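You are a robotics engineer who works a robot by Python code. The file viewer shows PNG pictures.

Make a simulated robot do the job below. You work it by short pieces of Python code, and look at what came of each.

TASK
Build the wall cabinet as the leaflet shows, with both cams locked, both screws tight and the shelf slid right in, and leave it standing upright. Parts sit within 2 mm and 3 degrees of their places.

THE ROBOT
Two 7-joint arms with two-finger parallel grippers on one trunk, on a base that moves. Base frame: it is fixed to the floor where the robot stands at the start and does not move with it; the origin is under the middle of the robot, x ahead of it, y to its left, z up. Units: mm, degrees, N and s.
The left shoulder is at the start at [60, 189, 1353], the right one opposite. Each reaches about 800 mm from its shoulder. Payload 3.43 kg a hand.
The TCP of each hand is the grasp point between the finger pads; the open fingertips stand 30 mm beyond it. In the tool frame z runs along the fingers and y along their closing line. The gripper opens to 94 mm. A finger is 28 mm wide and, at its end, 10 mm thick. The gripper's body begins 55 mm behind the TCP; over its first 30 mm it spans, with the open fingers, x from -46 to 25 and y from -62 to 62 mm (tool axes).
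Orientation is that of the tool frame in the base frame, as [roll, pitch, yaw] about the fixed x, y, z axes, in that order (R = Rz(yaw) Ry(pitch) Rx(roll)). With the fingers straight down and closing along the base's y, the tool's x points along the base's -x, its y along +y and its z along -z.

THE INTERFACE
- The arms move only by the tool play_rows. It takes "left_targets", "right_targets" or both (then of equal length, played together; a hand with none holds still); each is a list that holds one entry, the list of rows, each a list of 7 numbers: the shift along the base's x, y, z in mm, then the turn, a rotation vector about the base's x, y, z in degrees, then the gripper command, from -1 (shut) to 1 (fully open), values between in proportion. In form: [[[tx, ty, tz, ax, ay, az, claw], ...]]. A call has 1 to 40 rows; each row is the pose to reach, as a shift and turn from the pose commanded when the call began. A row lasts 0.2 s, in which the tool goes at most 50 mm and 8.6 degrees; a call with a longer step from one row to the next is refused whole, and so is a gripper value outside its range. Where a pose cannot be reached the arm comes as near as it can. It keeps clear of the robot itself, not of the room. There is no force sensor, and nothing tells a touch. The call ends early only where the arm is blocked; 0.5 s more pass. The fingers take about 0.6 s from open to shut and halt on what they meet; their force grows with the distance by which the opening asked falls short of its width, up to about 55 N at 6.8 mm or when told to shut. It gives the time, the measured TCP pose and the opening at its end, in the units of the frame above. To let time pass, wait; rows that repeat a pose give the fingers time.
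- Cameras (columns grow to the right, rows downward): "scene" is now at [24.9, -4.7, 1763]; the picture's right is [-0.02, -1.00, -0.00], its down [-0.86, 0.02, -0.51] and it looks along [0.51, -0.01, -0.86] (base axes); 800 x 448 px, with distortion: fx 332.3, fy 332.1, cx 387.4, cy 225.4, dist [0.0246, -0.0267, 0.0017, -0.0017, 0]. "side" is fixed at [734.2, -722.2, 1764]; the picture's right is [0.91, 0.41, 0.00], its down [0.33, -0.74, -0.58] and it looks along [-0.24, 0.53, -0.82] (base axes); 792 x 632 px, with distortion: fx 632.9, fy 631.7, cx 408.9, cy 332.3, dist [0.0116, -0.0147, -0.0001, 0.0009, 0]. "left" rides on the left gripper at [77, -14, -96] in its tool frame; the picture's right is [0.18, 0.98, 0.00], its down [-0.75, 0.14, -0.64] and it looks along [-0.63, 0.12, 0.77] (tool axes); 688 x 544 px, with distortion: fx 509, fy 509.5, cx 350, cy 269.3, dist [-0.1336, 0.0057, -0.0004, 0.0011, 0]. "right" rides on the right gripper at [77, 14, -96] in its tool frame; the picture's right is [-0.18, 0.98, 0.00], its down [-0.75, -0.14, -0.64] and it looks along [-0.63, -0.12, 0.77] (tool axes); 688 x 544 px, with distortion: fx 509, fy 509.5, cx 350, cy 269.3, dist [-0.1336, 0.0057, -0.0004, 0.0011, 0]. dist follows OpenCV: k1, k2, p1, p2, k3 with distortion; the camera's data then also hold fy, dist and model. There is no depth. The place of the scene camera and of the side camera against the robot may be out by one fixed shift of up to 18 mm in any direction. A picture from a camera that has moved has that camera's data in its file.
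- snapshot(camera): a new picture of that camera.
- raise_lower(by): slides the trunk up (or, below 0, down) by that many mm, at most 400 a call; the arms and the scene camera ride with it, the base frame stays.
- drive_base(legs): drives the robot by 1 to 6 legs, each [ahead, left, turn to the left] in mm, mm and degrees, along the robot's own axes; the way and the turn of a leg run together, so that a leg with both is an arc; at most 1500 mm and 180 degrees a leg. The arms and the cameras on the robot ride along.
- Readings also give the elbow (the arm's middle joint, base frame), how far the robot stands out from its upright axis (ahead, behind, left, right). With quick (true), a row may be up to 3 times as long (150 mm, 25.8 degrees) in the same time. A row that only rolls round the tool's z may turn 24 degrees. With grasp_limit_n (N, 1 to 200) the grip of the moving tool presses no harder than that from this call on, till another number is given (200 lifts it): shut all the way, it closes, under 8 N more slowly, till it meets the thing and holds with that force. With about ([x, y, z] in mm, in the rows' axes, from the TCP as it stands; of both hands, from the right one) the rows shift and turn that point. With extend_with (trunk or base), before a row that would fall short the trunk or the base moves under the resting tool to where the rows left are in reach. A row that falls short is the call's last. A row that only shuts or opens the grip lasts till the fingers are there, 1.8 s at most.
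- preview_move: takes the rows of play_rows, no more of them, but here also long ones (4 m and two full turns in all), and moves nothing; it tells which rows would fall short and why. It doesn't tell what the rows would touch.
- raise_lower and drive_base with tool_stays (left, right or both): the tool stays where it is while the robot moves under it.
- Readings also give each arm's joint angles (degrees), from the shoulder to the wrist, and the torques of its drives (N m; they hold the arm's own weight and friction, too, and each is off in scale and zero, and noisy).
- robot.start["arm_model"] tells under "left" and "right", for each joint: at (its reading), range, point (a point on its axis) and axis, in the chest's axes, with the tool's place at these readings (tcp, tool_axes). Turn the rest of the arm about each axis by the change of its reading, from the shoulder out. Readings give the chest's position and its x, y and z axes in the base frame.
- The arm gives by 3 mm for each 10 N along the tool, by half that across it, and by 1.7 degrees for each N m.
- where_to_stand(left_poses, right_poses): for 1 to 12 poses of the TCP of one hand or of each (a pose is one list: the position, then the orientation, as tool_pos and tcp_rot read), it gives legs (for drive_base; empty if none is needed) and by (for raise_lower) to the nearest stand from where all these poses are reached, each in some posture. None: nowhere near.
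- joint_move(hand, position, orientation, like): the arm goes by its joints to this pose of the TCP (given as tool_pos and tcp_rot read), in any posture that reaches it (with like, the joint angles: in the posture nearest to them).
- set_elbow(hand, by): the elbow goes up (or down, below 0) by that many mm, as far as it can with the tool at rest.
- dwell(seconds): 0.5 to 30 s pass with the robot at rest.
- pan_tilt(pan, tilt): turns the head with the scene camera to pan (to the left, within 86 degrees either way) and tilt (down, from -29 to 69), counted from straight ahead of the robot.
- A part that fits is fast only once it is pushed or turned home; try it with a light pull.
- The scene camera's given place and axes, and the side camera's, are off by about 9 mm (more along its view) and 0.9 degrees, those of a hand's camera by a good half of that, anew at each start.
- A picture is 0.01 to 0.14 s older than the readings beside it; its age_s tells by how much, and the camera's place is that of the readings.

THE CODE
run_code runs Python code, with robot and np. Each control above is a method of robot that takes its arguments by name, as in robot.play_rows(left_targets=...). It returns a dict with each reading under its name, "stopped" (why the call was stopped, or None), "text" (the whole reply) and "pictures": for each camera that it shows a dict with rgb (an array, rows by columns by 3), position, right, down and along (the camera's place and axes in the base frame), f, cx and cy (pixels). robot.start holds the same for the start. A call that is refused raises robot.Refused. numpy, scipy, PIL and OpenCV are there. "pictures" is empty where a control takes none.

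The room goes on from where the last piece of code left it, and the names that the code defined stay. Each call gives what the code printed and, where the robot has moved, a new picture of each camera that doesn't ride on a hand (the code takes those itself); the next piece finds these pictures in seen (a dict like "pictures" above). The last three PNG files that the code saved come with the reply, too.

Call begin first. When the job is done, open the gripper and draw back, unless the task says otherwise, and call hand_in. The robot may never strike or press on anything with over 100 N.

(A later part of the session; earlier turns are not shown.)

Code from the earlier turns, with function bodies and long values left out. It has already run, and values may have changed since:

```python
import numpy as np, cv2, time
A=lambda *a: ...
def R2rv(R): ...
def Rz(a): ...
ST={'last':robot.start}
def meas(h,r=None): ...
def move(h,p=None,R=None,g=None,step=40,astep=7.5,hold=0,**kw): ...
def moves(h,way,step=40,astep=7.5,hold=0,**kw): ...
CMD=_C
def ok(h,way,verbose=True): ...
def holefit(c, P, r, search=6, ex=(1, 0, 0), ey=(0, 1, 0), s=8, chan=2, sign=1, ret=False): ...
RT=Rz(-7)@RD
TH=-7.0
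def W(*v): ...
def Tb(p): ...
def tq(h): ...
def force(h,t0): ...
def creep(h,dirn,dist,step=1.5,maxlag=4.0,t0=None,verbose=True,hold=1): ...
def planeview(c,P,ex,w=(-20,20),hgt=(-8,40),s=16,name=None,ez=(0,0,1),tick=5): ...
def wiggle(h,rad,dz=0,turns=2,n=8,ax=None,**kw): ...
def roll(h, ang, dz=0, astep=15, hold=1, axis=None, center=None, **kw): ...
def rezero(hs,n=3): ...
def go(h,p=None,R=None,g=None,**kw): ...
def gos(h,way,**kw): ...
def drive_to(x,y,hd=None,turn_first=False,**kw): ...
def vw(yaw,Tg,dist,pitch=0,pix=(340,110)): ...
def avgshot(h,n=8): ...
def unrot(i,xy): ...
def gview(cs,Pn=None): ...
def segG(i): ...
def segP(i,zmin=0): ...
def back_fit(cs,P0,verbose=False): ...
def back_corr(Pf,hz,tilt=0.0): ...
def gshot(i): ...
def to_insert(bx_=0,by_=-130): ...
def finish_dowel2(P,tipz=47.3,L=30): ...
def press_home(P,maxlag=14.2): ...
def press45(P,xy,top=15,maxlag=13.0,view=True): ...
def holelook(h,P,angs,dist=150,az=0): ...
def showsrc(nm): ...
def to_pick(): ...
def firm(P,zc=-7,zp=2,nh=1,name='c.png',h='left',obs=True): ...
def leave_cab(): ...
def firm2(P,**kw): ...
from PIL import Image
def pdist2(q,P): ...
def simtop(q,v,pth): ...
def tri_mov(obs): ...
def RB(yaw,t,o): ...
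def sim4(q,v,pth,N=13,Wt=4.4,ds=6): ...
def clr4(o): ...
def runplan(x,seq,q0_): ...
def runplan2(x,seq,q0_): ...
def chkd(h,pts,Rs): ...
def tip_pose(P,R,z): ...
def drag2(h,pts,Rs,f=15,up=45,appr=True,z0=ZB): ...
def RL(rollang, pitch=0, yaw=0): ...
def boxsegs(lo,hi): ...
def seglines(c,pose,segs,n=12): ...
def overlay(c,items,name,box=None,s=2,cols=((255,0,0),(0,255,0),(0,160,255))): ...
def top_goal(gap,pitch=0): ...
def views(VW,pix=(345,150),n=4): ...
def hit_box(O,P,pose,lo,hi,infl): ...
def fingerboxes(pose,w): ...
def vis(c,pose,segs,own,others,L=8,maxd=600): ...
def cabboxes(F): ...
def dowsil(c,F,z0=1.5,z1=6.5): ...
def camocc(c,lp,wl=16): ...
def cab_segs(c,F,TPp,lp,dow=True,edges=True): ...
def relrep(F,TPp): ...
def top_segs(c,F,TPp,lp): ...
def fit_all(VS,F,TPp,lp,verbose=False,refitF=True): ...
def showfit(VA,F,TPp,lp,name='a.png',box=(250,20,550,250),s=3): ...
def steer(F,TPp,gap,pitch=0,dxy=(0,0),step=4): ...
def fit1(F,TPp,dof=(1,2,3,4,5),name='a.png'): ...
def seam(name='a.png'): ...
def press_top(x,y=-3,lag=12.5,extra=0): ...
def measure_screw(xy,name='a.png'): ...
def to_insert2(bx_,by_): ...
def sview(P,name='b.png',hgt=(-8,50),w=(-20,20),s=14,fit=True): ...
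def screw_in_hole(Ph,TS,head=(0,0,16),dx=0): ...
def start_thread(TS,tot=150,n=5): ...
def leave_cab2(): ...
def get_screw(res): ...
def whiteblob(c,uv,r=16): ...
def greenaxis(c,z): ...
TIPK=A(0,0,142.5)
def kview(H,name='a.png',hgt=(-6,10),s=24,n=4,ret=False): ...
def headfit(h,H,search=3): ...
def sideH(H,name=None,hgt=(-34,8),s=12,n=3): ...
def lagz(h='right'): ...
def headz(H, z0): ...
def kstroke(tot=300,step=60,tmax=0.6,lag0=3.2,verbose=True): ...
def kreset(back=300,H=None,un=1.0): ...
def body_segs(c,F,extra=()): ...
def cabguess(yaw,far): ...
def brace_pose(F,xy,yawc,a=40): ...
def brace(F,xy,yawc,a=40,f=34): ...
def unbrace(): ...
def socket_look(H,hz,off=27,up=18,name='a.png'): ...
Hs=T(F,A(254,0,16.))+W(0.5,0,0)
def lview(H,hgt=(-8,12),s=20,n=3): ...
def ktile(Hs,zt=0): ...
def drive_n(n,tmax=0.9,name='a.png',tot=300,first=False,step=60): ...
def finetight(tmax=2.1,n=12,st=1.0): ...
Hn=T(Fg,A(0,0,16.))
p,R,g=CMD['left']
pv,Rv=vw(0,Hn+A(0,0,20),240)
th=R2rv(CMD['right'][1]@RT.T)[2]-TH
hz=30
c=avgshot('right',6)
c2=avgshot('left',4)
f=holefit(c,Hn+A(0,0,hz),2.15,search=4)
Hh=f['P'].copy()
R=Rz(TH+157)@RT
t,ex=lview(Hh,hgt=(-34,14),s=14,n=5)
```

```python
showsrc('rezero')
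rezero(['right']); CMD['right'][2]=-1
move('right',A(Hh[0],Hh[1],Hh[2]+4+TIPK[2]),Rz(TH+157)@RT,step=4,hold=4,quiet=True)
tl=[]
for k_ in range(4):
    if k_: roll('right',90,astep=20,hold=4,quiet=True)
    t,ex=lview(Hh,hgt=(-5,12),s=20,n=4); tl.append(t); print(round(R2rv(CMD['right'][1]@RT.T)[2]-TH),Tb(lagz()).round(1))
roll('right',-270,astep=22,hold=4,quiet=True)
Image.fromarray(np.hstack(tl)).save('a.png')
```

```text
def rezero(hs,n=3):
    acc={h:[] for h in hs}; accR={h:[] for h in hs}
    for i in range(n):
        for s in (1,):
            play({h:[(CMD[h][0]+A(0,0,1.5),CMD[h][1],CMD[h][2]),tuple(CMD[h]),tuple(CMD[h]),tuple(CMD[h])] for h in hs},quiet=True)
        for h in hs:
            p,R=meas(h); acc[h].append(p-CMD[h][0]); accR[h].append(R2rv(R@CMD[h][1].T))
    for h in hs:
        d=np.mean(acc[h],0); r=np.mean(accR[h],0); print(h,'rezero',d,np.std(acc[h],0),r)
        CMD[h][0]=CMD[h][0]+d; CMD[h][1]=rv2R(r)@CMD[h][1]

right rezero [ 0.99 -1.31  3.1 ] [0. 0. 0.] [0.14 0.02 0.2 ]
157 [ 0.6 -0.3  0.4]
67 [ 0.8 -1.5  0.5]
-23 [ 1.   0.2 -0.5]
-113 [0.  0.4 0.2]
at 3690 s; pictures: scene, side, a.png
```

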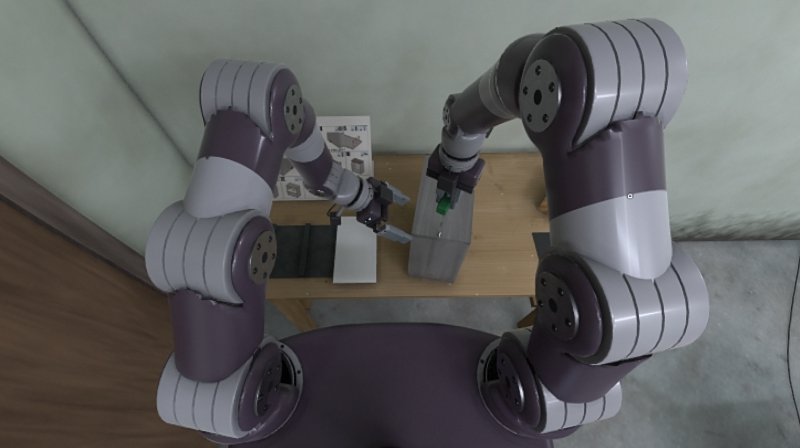

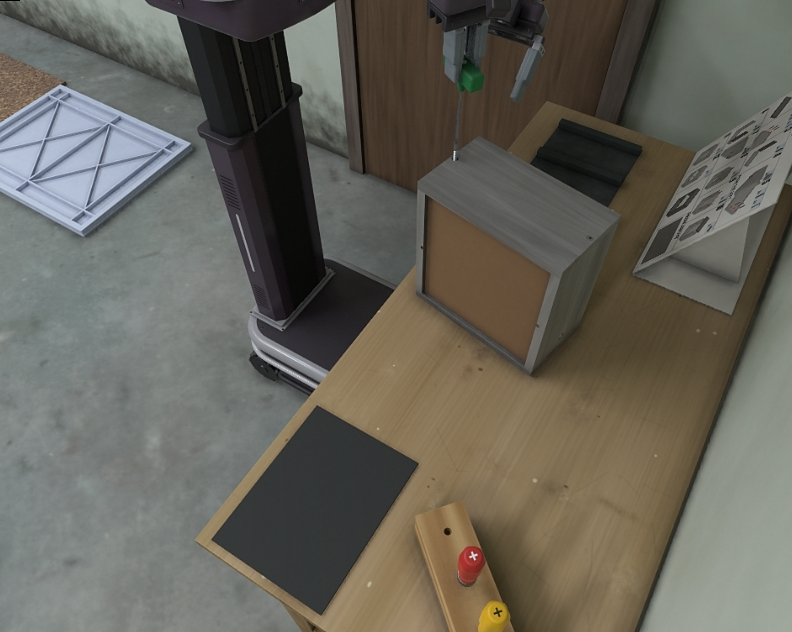

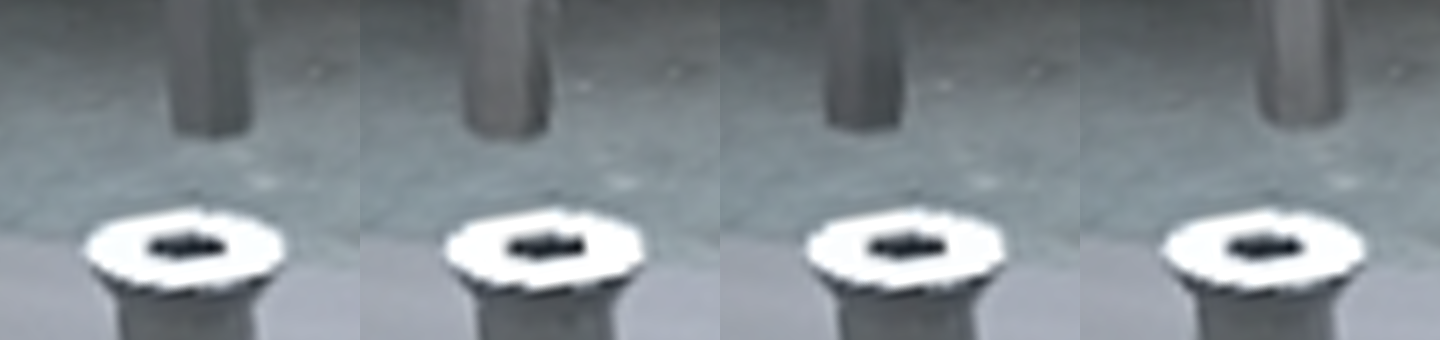

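```python
TIPK=A(-2.25,-1.1,142.5)
def ktip(): return CMD['right'][0]+CMD['right'][1]@TIPK
def kroll(ang,**kw): return roll('right',ang,center=ktip(),**kw)
def kz(z,**kw):
    p=CMD['right'][0]; return move('right',A(p[0],p[1],z),quiet=True,**kw)
def kstroke(tot=300,step=60,tmax=0.6,lag0=3.2,verbose=True):
    out=[]; done=0; hit=False
    while done<tot-0.1:
        st=min(step,tot-done); lag=lagz()[2]; dz=3.0*st/360+np.clip((lag0-lag)*0.4,-0.4,0.4)
        kroll(st,dz=dz,astep=8,hold=1,quiet=True); done+=st
        p,R=meas('right'); t7=tq('right')[6]; out.append('%.2f/%.1f'%(t7,-R2rv(CMD['right'][1].T@R)[2]))
        if t7>tmax: hit=True; break
    e=lagz(); print('stroke',done,' '.join(out),'z %.1f'%(CMD['right'][0][2]+e[2]),'e',e.round(1),'j7',ST['last']['right_joint angles'][6],'w',ST['last']['right_grip_width'])
    return hit,done
def kreset(back=300,H=None,un=None):
    if un is None: un=float(np.clip(tq('right')[6]*2.2,0.8,2.6))
    kroll(-un,dz=0,hold=1,quiet=True); l0=lagz()[2]; zin=CMD['right'][0][2]+l0
    kz(zin+5,step=4,hold=1)
    kroll(-(back-un),dz=0,astep=8,hold=2,quiet=True); t0=tq('right')
    kz(zin+2.8,step=2,hold=1); kz(zin-3.0,step=1.5,hold=2)
    e=lagz(); z1=CMD['right'][0][2]+e[2]; F_=force('right',t0)[2]; tag=''
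    if z1-zin>1.3:
        wiggle('right',0.8,dz=0,turns=2,quiet=True); e=lagz(); tag='wiggled(%.1f)'%(z1-zin); z1=CMD['right'][0][2]+e[2]
    print(' reset: dz %.1f F %.0f'%(z1-zin,F_),e.round(1),tag); return z1-zin
R=Rz(TH+157)@RT
move('right',Hh+A(0,0,3)-R@TIPK,R,step=4,hold=4,quiet=True)
tl=[]
for k_ in range(4):
    if k_: kroll(90,astep=8,hold=4,quiet=True)
    t,ex=lview(Hh,hgt=(-5,12),s=20,n=4); tl.append(t); print(round(R2rv(CMD['right'][1]@RT.T)[2]-TH),Tb(lagz()).round(1))
kroll(-270,astep=8,hold=4,quiet=True)
Image.fromarray(np.hstack(tl)).save('a.png')
```

```text
157 [ 0.2 -0.8 -0.2]
67 [ 0.1 -0.6 -0.3]
-23 [ 0.7 -0.3 -0.2]
-113 [ 0.2 -0.5  0.6]
at 3709 s; pictures: scene, side, a.png
```

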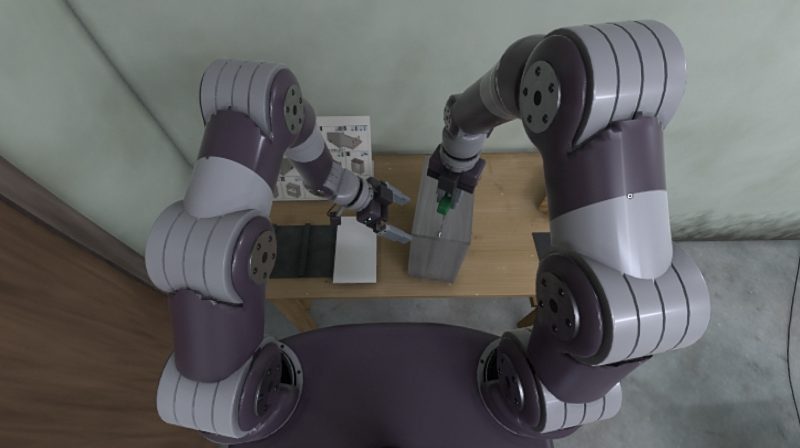

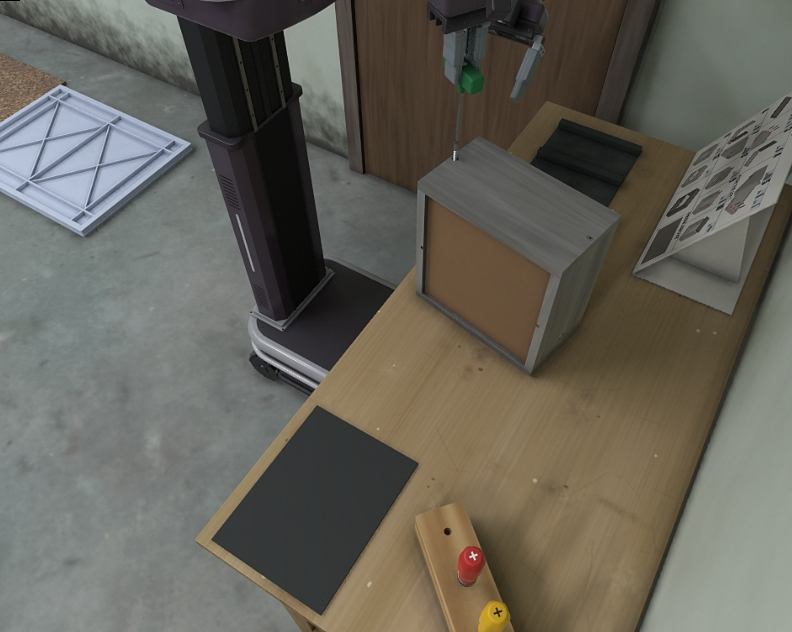

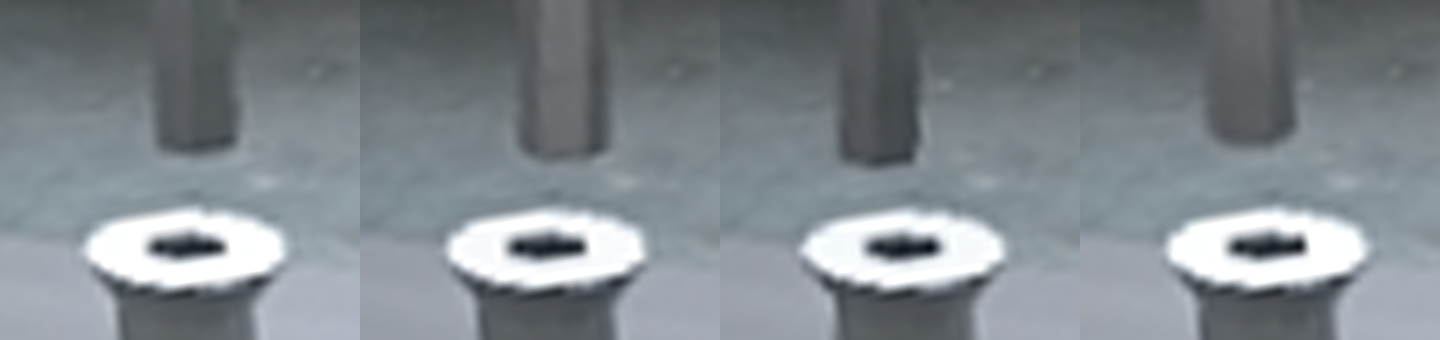

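```python
TIPK=A(-2.7,0.,142.5); R=Rz(TH+157)@RT
move('right',Hh+A(0,0,0)-R@TIPK,R,step=2,hold=4,quiet=True); print(Tb(lagz()).round(1))
t1,ex=lview(Hh,hgt=(-5,12),s=20,n=4)
creep('right',(0,0,-1),8,step=1.0,maxlag=3.2)
t2,ex=lview(Hh,hgt=(-5,12),s=20,n=4); Image.fromarray(np.hstack([t1,t2])).save('a.png')
```

```text
[ 0.1  0.1 -0.1]
1.0 lag 0.3 e [0.87 0.35 0.31] F [ 1. -0. -2.] p [ 474.6   46.1 1271.6] w 20.9
2.0 lag -0.2 e [-0.17 -1.04 -0.17] F [ 1. -0. -1.] p [ 473.6   44.7 1270.7] w 20.9
3.0 lag 0.1 e [-0.4  -1.53  0.14] F [-0. -0.  1.] p [ 472.8   44.1 1270.4] w 20.9
4.0 lag -1.5 e [-0.11 -0.01 -1.46] F [-0. -2. -0.] p [ 473.4   45.5 1266.6] w 20.9
5.0 lag -0.4 e [-0.07 -0.06 -0.41] F [ 0. -1. -1.] p [ 473.5   45.4 1266.7] w 20.9
6.0 lag 1.2 e [ 0.81 -0.52  1.18] F [-1.  0.  0.] p [ 474.2   44.4 1267.8] w 20.9
7.0 lag 2.2 e [ 0.9  -0.74  2.15] F [-0.  0.  3.] p [ 474.3   44.2 1267.8] w 20.9
8.0 lag 3.2 e [ 1.03 -0.73  3.19] F [ 0. -0.  5.] p [ 474.4   44.2 1267.8] w 20.9
at 3715 s; pictures: scene, side, a.png
```

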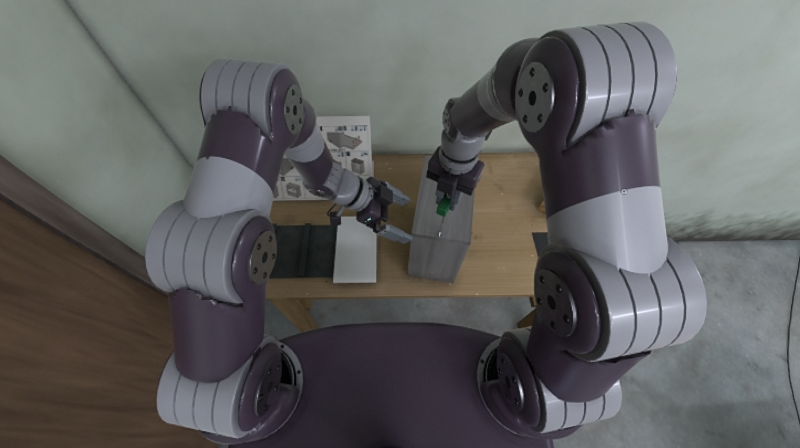

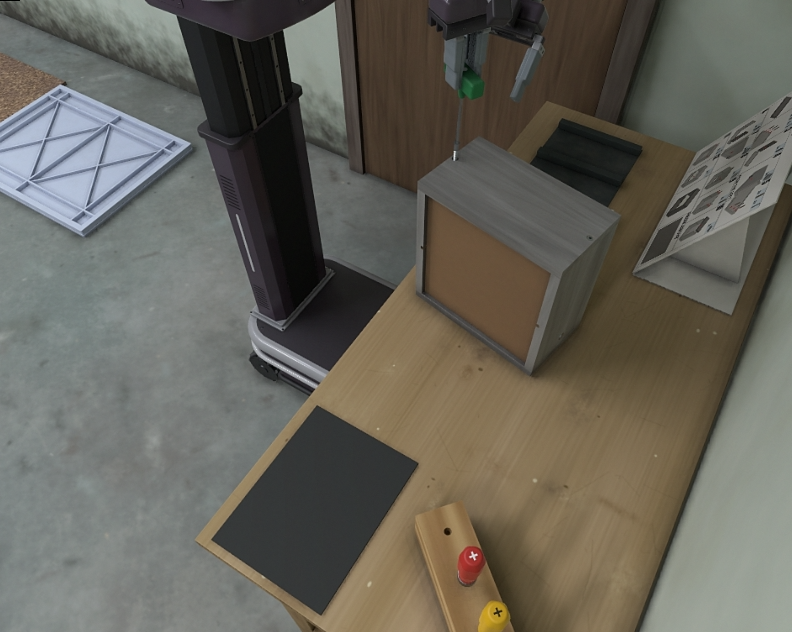

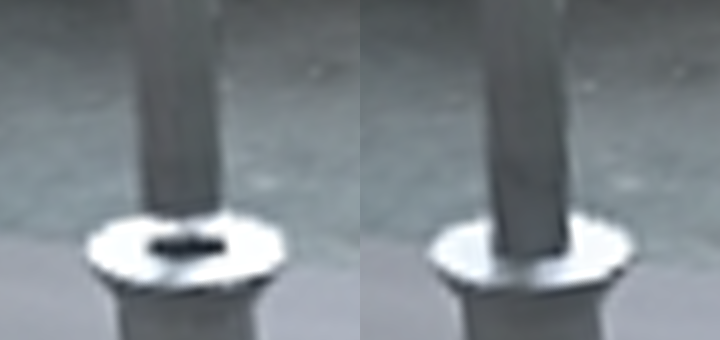

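```python
Hs_far=Hs.copy(); Hs=A(Hh[0],Hh[1],1100.3)
def ktile(Hs,zt=0): return lview(Hs,hgt=(-5,35),s=12)[0]
hit=drive_n(3,tmax=0.62,first=True)
```

```text
stroke 300 0.09/0.2 0.19/0.1 0.14/0.4 0.16/0.2 0.21/0.3 z 1265.0 e [ 0.  -1.1  3. ] j7 159.7 w 20.9
 reset: dz 0.9 F 7 [ 0.1 -0.8  3.9] 
stroke 300 0.21/0.1 0.21/0.6 0.22/0.3 0.30/0.4 0.23/0.3 z 1262.2 e [ 0.5 -0.6  2.9] j7 159.6 w 20.9
 reset: dz 0.6 F 9 [ 1.1 -0.5  3.6] 
stroke 300 0.26/0.8 0.30/0.8 0.34/0.4 0.27/0.8 0.32/0.7 z 1259.3 e [-0.5 -0.3  2.8] j7 159.9 w 20.9
left e [-1.3 -0.8  2.4]
at 3769 s; pictures: scene, side, a.png
```

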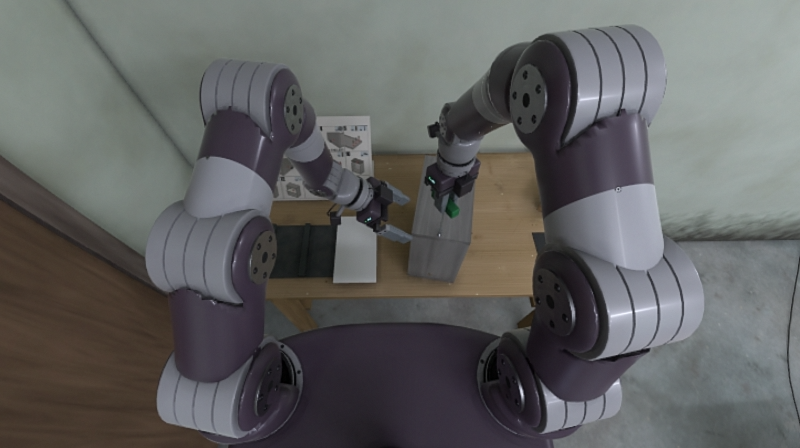

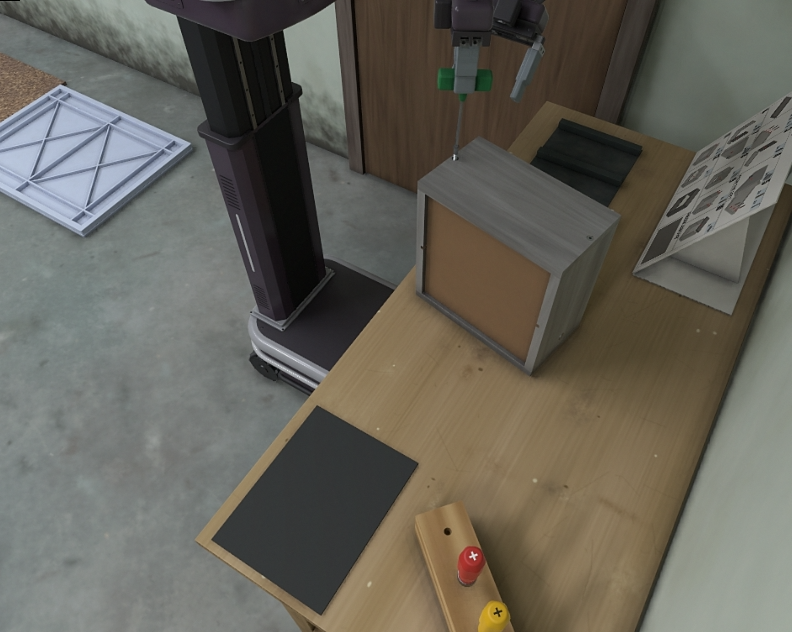

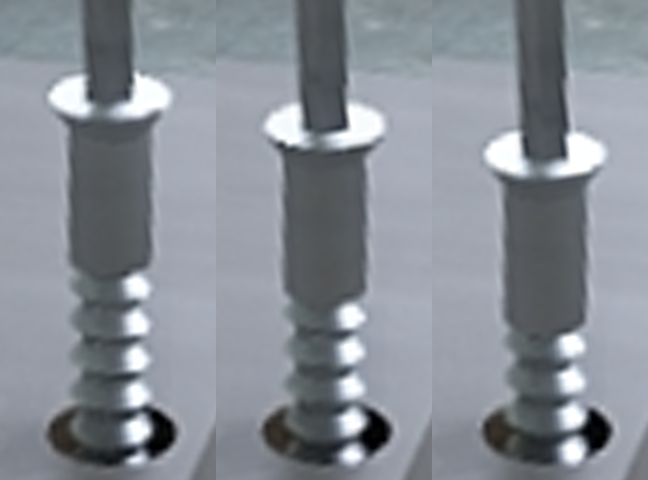

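```python
hit=drive_n(4,tmax=0.66)
```

```text
reset: dz 0.1 F 5 [ 0.4 -0.6  3.1] 
stroke 300 0.31/0.5 0.40/0.8 0.36/0.7 0.44/0.7 0.41/0.6 z 1257.7 e [ 0.5 -1.2  3.7] j7 159.4 w 21.0
 reset: dz -0.6 F 8 [ 0.2 -1.1  2.4] 
stroke 300 0.41/0.4 0.37/0.8 0.41/0.6 0.38/0.6 0.46/0.8 z 1255.2 e [ 0.6 -0.9  3.7] j7 159.3 w 21.0
 reset: dz -1.1 F 8 [-0.1  0.2  1.9] 
stroke 300 0.51/1.1 0.59/1.0 0.48/1.2 0.56/1.1 0.55/1.3 z 1252.7 e [ 0.3 -0.7  3.6] j7 158.7 w 21.0
 reset: dz 0.4 F 6 [-0.1 -1.2  3.4] 
stroke 300 0.58/1.3 0.58/1.1 0.52/1.0 0.63/1.3 0.68/1.3 z 1250.0 e [0.1 0.9 3.3] j7 159.5 w 21.0
left e [-1.6 -0.9  2.6]
at 3859 s; pictures: scene, side, a.png
```

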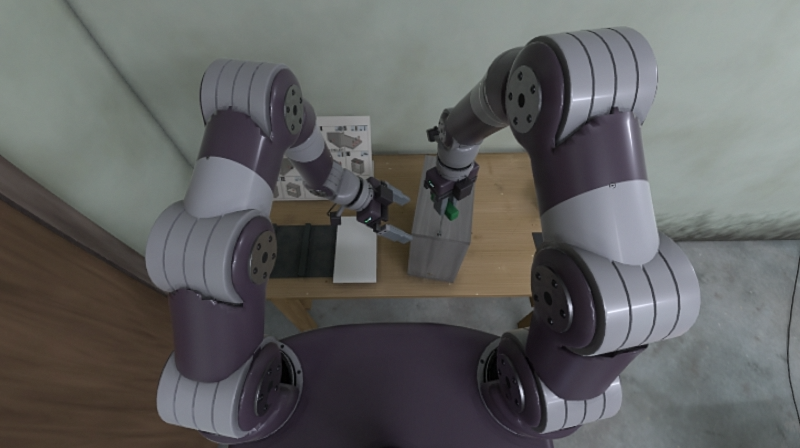

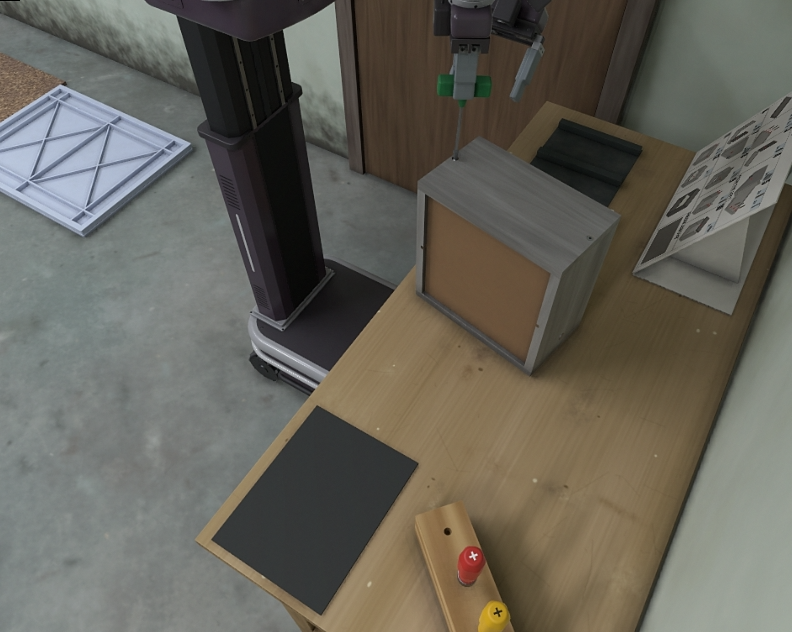

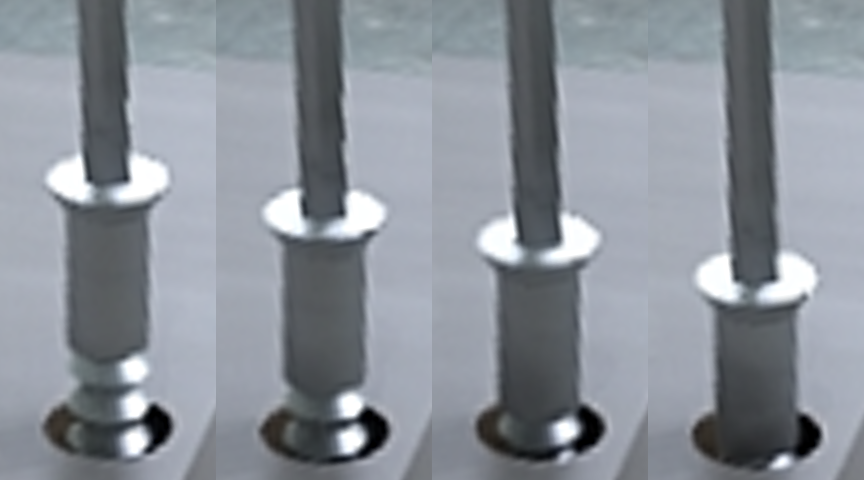

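```python
F=(A(Hs[0],Hs[1],1084.3),Rz(TH-12.05))
rezero(['left'],n=2)
pb,Rb=brace_pose(F,(150,8),20,40); print(Tb(pb), ok('left',[(pb+A(0,0,55)-Rb[:,2]*25,Rb),(pb,Rb)]))
go('left',CMD['left'][0]+W(60,10,10),quiet=True)
brace(F,(150,8),20); print(ST['last']['left_joint angles'],Tb(lagz()).round(1))
c2=avgshot('left',3); Image.fromarray(c2['rgb'].astype(np.uint8)[::-1,::-1]).save('c.png')
```

```text
left rezero [-1.48 -0.29  3.29] [0.   0.05 0.8 ] [-0.31 -0.03  0.07]
[ 609.48   89.62 1131.26] True
[(3.0, -0.1, 1), (1.5, -0.5, -1), (0.0, 0.9, 5), (-1.5, 2.4, 6), (-3.0, 3.8, 13), (-4.5, 5.3, 22), (-6.0, 6.8, 24), (-7.5, 8.3, 29), (-9.0, 9.7, 29), (-10.5, 11.2, 38)] F [-14.  11.  38.] e [-1.4  2.7 11.2]
[-22.2, 78.0, -1.3, 58.7, -118.8, -39.4, 72.8] [-2.5  0.7  2.4]
at 3871 s; pictures: scene, side, c.png
```

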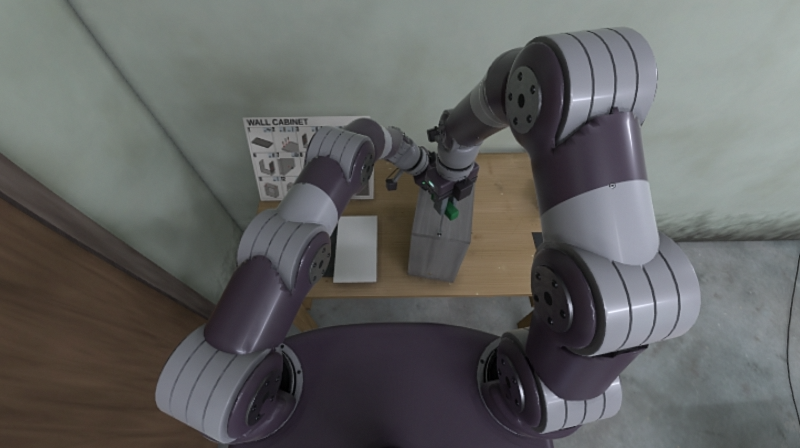

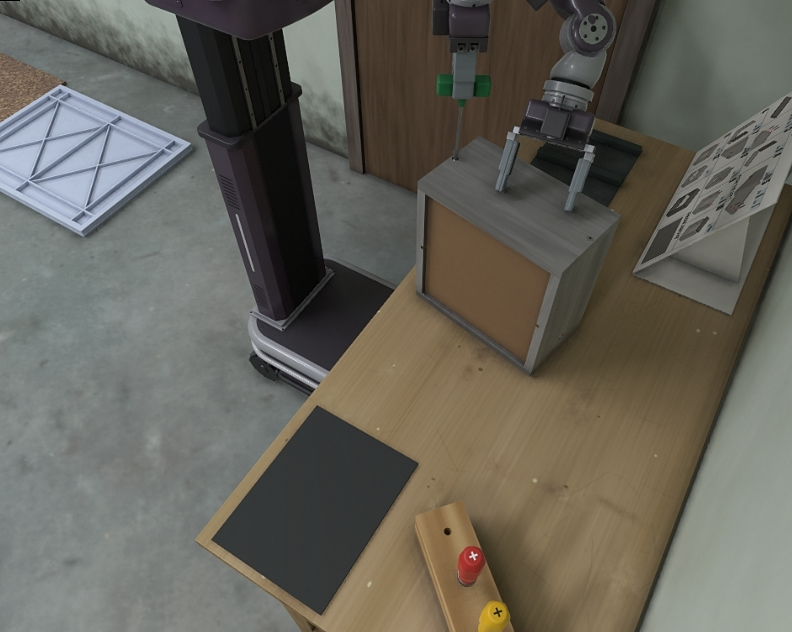

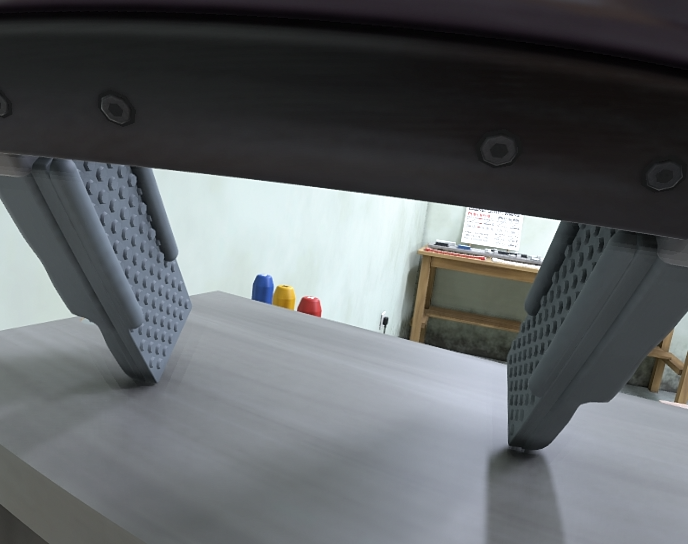

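```python
e=lagz(); print(e.round(1))
move('right',CMD['right'][0]-A(e[0],e[1],0)*0.9,step=1,hold=3,quiet=True); print(lagz().round(1),Tb(meas('right')[0]+meas('right')[1]@TIPK).round(1),Tb(Hs).round(1))
def ktile(Hs,zt=0):
    c=robot.snapshot(camera='side')['pictures']['side']; return np.asarray(Image.fromarray(c['rgb'][130:175,440:475].astype(np.uint8)).resize((35*8,45*8),Image.BICUBIC))
hit=drive_n(2,tmax=1.2)
```

```text
[-2.4  1.   2.4]
[-2.4  1.   3.2] [ 461.4  103.4 1106.9] [ 462.3  104.3 1100.3]
 reset: dz 3.5 F 14 [ 0.2 -0.7  6.5] wiggled(3.5)
not seated
left e [-0.9  1.8 11.1]
at 3889 s; pictures: scene, side, a.png
```

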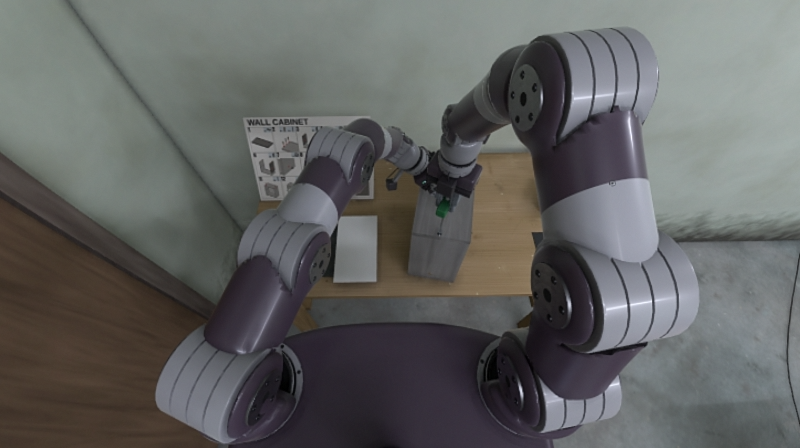

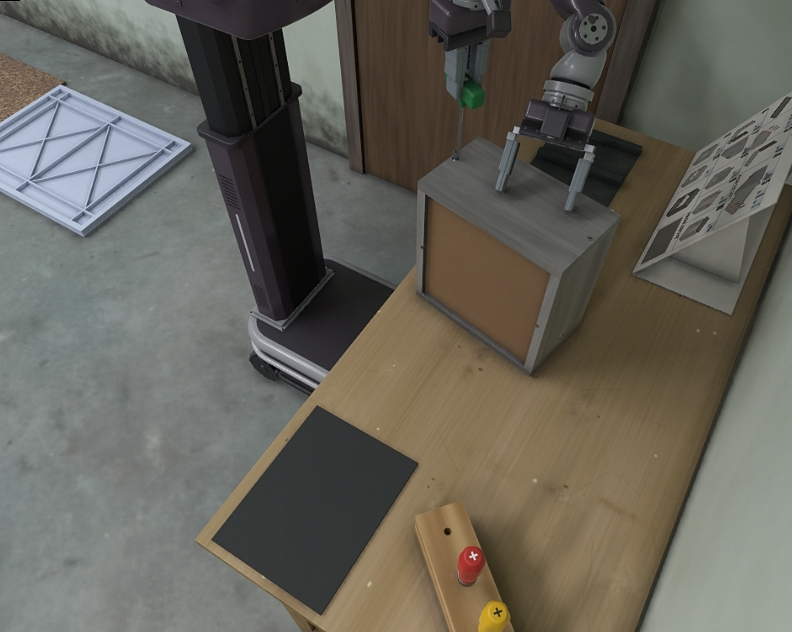

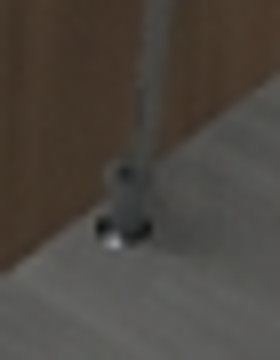

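```python
zin=1249.3; print(Tb(ktip()).round(1),CMD['right'][0][2])
kz(zin+6,step=3,hold=1); R=CMD['right'][1]; o=R@TIPK
move('right',A(Hs[0]-o[0],Hs[1]-o[1],zin+6),step=2,hold=3,quiet=True); print(lagz().round(1),R2rv(R@RT.T)[2]-TH); t0=tq('right')
kz(zin+2.8,step=2,hold=1); kz(zin-3.0,step=1.5,hold=2); e=lagz(); print(e.round(1),CMD['right'][0][2]+e[2]-zin,force('right',t0).round(0))
Image.fromarray(ktile(Hs)).save('a.png')
```

```text
[ 464.6  103.7 1103.9] 1246.4436965104542
[ 0.1 -0.5  0.4] 156.99999999999974
[-0.3  0.3  3. ] 0.025860304039952098 [1. 1. 6.]
at 3893 s; pictures: scene, side, a.png
```

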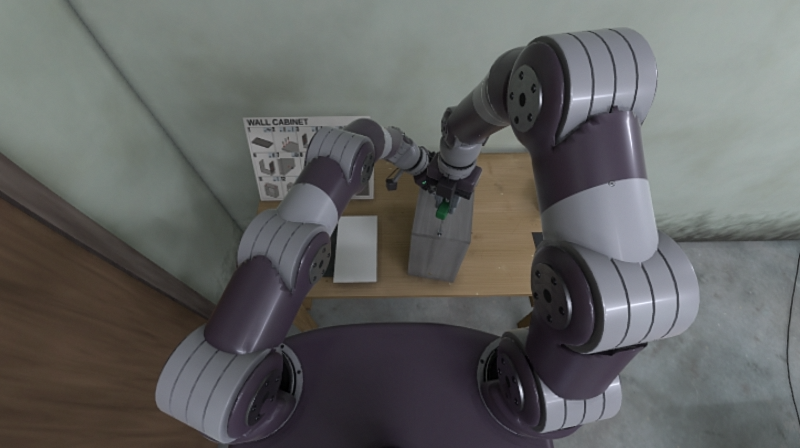

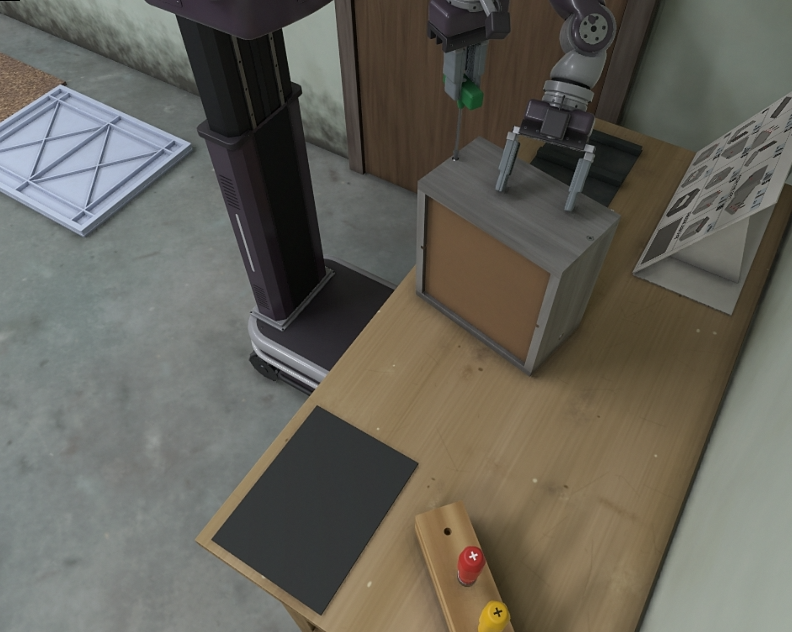

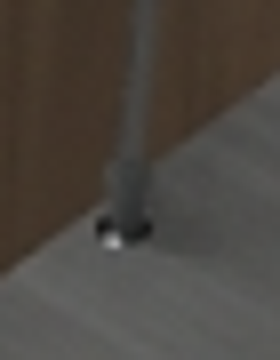

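```python
hit=drive_n(4,tmax=1.25,first=True)
```

```text
stroke 300 0.61/1.3 0.65/1.5 0.69/1.6 0.69/1.4 0.74/1.6 z 1247.2 e [-0.4 -1.   2.9] j7 158.0 w 21.0
 reset: dz 1.0 F 9 [ 0.2 -0.1  4. ] 
stroke 300 0.68/1.5 0.71/1.5 0.72/1.4 0.70/1.5 0.79/1.8 z 1244.3 e [ 0.7 -0.2  2.4] j7 158.0 w 21.0
 reset: dz 0.6 F 8 [ 0.7 -0.2  3.6] 
stroke 300 0.79/1.6 0.85/1.7 0.77/1.8 0.83/1.9 0.89/2.0 z 1242.8 e [0.9 0.1 3.3] j7 157.8 w 21.0
 reset: dz 0.5 F 5 [0.9 0.2 3.5] 
stroke 300 0.89/1.7 0.83/1.9 0.83/1.4 0.77/1.7 0.91/1.8 z 1240.0 e [0.5 0.8 2.8] j7 158.4 w 21.0
left e [-0.7  2.5 11.8]
at 3969 s; pictures: scene, side, a.png
```

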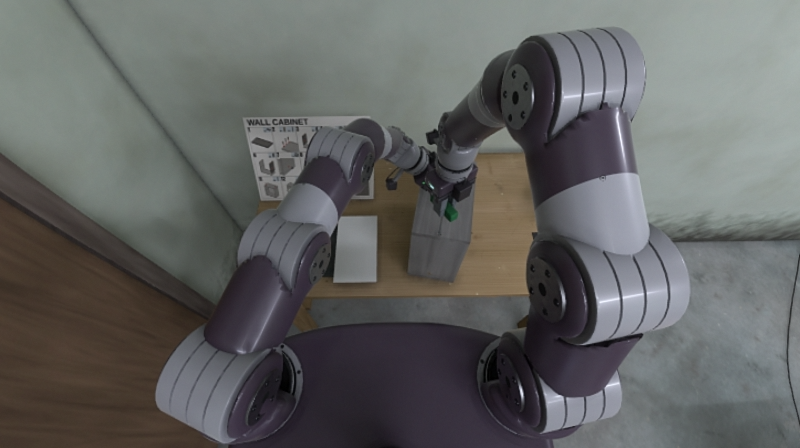

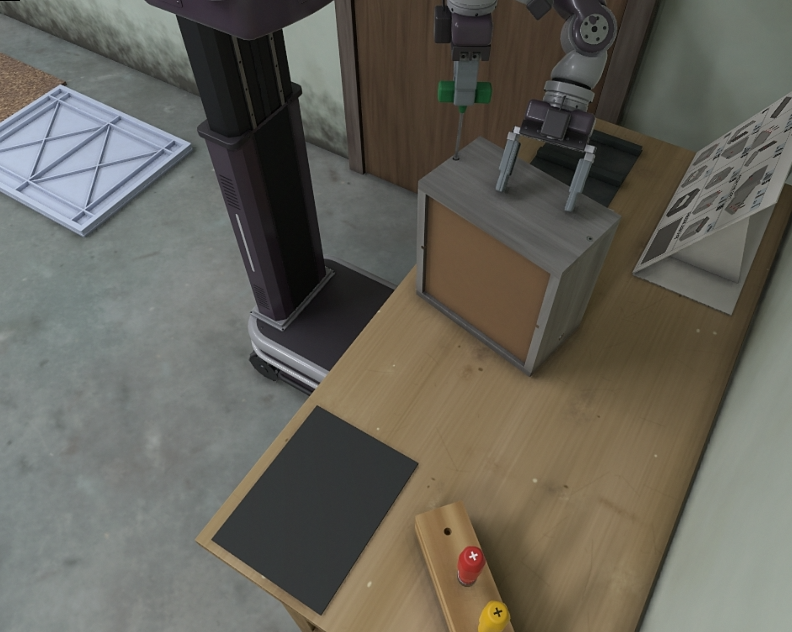

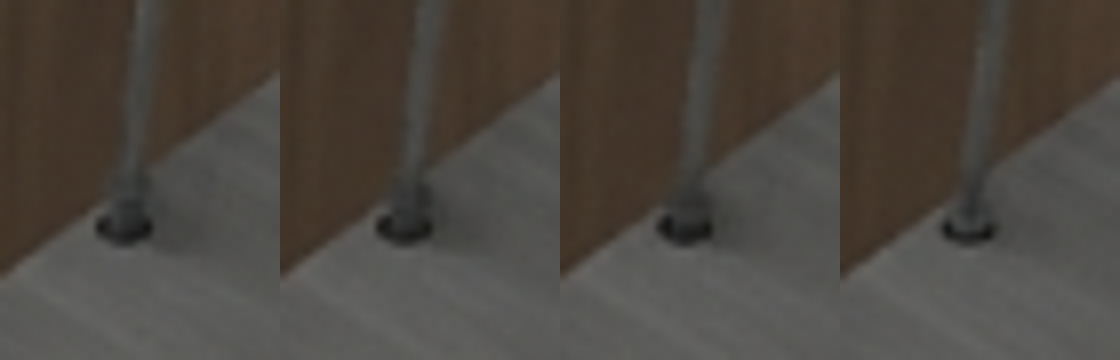

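```python
hit=drive_n(1,tmax=1.3,tot=240,step=30)
if not hit and ST['lastdone']>0:
    hit=drive_n(1,tmax=1.35,tot=200,step=10,name='b.png')
```

```text
reset: dz 1.1 F 8 [0.8 0.7 4.1] 
stroke 240 0.94/1.8 0.83/1.8 0.95/1.9 0.92/2.0 0.96/2.0 0.96/2.1 0.94/1.8 0.96/1.9 z 1238.3 e [0.9 0.4 3.3] j7 98.0 w 21.0
left e [-0.6  2.3 11.9]
 reset: dz 0.3 F 8 [0.1 0.4 3.3] 
stroke 180 0.99/1.9 1.03/2.0 1.02/1.7 0.96/1.8 1.02/2.0 1.01/1.9 1.03/2.0 1.01/2.2 1.02/2.0 1.06/1.9 1.02/2.2 1.02/1.9 1.02/2.2 0.98/1.9 1.08/2.1 1.07/2.1 1.05/2.7 1.77/3.8 z 1236.2 e [1.8 0.1 2.8] j7 35.8 w 20.8
left e [-0.5  1.2 11.7]
at 4016 s; pictures: scene, side, a.png, b.png
```

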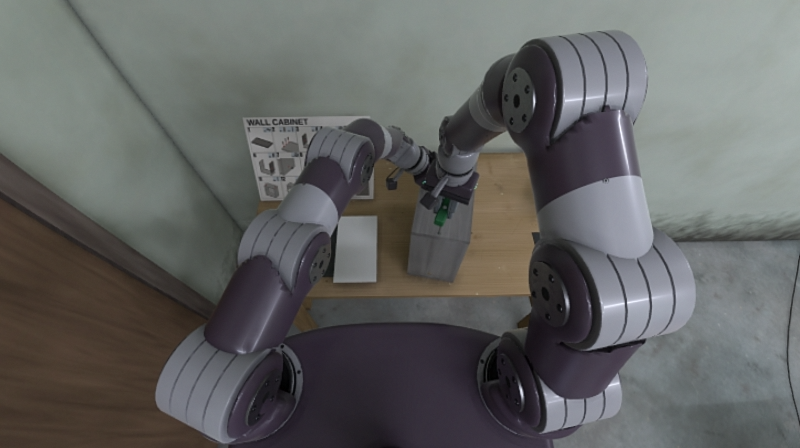

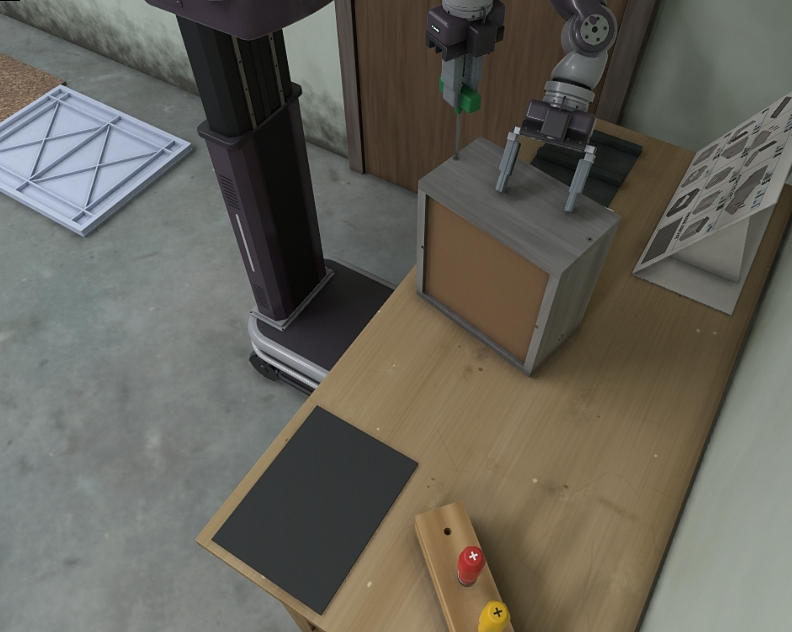

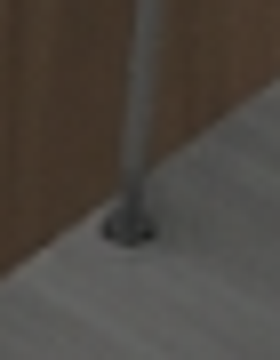

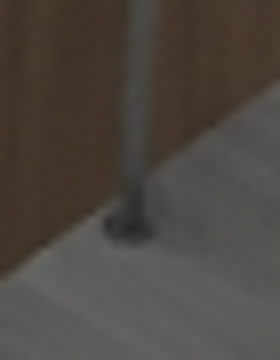

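```python
def finetight(tmax=2.1,n=12,st=1.0,wmax=21.8):
    R0=meas('right')[1].copy(); c0=CMD['right'][1].copy()
    for k_ in range(n):
        kroll(st,dz=0,hold=2,quiet=True); p,R=meas('right'); t7=tq('right')[6]; w_=ST['last']['right_grip_width']
        print('cmd %.1f meas %.2f t7 %.2f w %.1f'%(R2rv(c0.T@CMD['right'][1])[2],R2rv(R0.T@R)[2],t7,w_),'left e',Tb(lagz('left')).round(1),'right e',Tb(lagz()).round(1))
        if t7>tmax or w_>wmax: break
finetight(2.42,n=12,st=2.0)
```

```text
cmd 2.0 meas 2.20 t7 1.90 w 20.8 left e [-0.5  1.1 11.7] right e [1.4 0.  2.7]
cmd 4.0 meas 3.70 t7 2.02 w 21.1 left e [-0.1  0.5 11.4] right e [ 1.4 -0.2  2.5]
cmd 6.0 meas 5.50 t7 1.97 w 21.1 left e [-0.1  0.5 11.5] right e [1.6 0.2 2.5]
cmd 8.0 meas 8.30 t7 1.84 w 21.2 left e [-0.3 -0.6 10.8] right e [1.2 0.3 2.8]
cmd 10.0 meas 9.70 t7 2.02 w 21.2 left e [-0.3 -0.6 10.7] right e [1.8 1.  2.5]
cmd 12.0 meas 11.60 t7 2.08 w 21.1 left e [-0.3 -0.6 10.8] right e [0.7 0.9 3. ]
cmd 14.0 meas 13.80 t7 2.18 w 21.2 left e [-0.3 -0.6 10.8] right e [1.3 1.  3.2]
cmd 16.0 meas 15.20 t7 2.28 w 21.3 left e [-0.3 -0.6 10.7] right e [1.9 0.9 3. ]
cmd 18.0 meas 17.30 t7 1.97 w 21.3 left e [-0.3 -0.5 10.8] right e [1.4 1.4 2.6]
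cmd 20.0 meas 19.40 t7 2.29 w 21.5 left e [-0.3 -0.4 10.8] right e [0.7 1.1 1.8]
cmd 22.0 meas 21.10 t7 2.38 w 21.6 left e [-0.3 -0.3 10.8] right e [2.4 1.2 2.4]
cmd 24.0 meas 23.30 t7 2.25 w 21.5 left e [-0.2 -0.3 10.8] right e [1.8 0.9 2.1]
at 4025 s; pictures: scene, side
```

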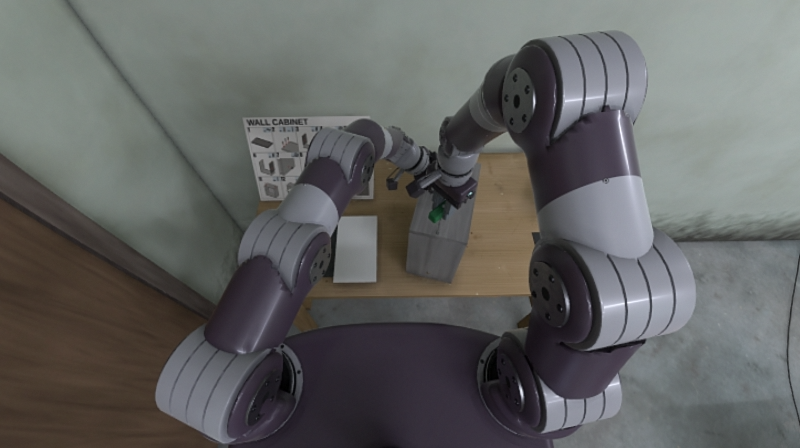

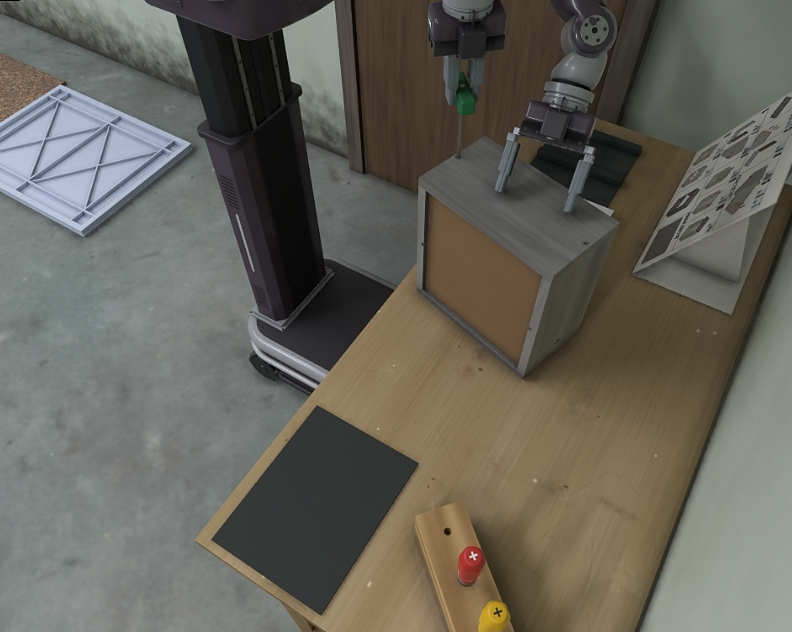

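```python
for k_ in range(10):
    kroll(-1.2,dz=0,hold=2,quiet=True); t7=tq('right')[6]
    if t7<0.2: break
print(k_,t7,ST['last']['right_grip_width'])
p,R=meas('right'); tipm=p+R@TIPK; print(Tb(tipm).round(1),Tb(ktip()).round(1),R2rv(R@RT.T)[2]-TH)
# follow the socket sideways before lifting
d=tipm-ktip(); move('right',CMD['right'][0]+A(d[0],d[1],0)*0.8,step=1,hold=2,quiet=True)
t0=tq('right')
for dz in (2,2,2,2,4):
    move('right',CMD['right'][0]+A(0,0,dz),step=2,hold=1,quiet=True); print(lagz().round(1),force('right',t0).round(0))
Hf=A(tipm[0],tipm[1],Hs[2]); R=CMD['right'][1]
move('right',A(Hf[0],Hf[1],Hf[2]+18+TIPK[2])-R[:,1]*27,R,step=12,hold=4,quiet=True); c=avgshot('right',6)
Image.fromarray(planeview(c,Hf,W(0,-1,0),(-12,12),(-12,12),22,None,ez=W(1,0,0))).save('a.png')
```

```text
5 0.01 21.0
[ 466.6  107.1 1091.7] [ 462.3  104.3 1090.9] -40.20038743263337
[-0.  -1.1 -1. ] [-0.  1. -5.]
[ 1.1  0.4 -0.8] [-0.  0. -7.]
[ 0.9  0.1 -1. ] [-1. -0. -6.]
[1.8 0.6 0. ] [ 1.  2. -7.]
[ 0.6  0.6 -0.3] [ 0.  2. -7.]
at 4035 s; pictures: scene, side, a.png
```

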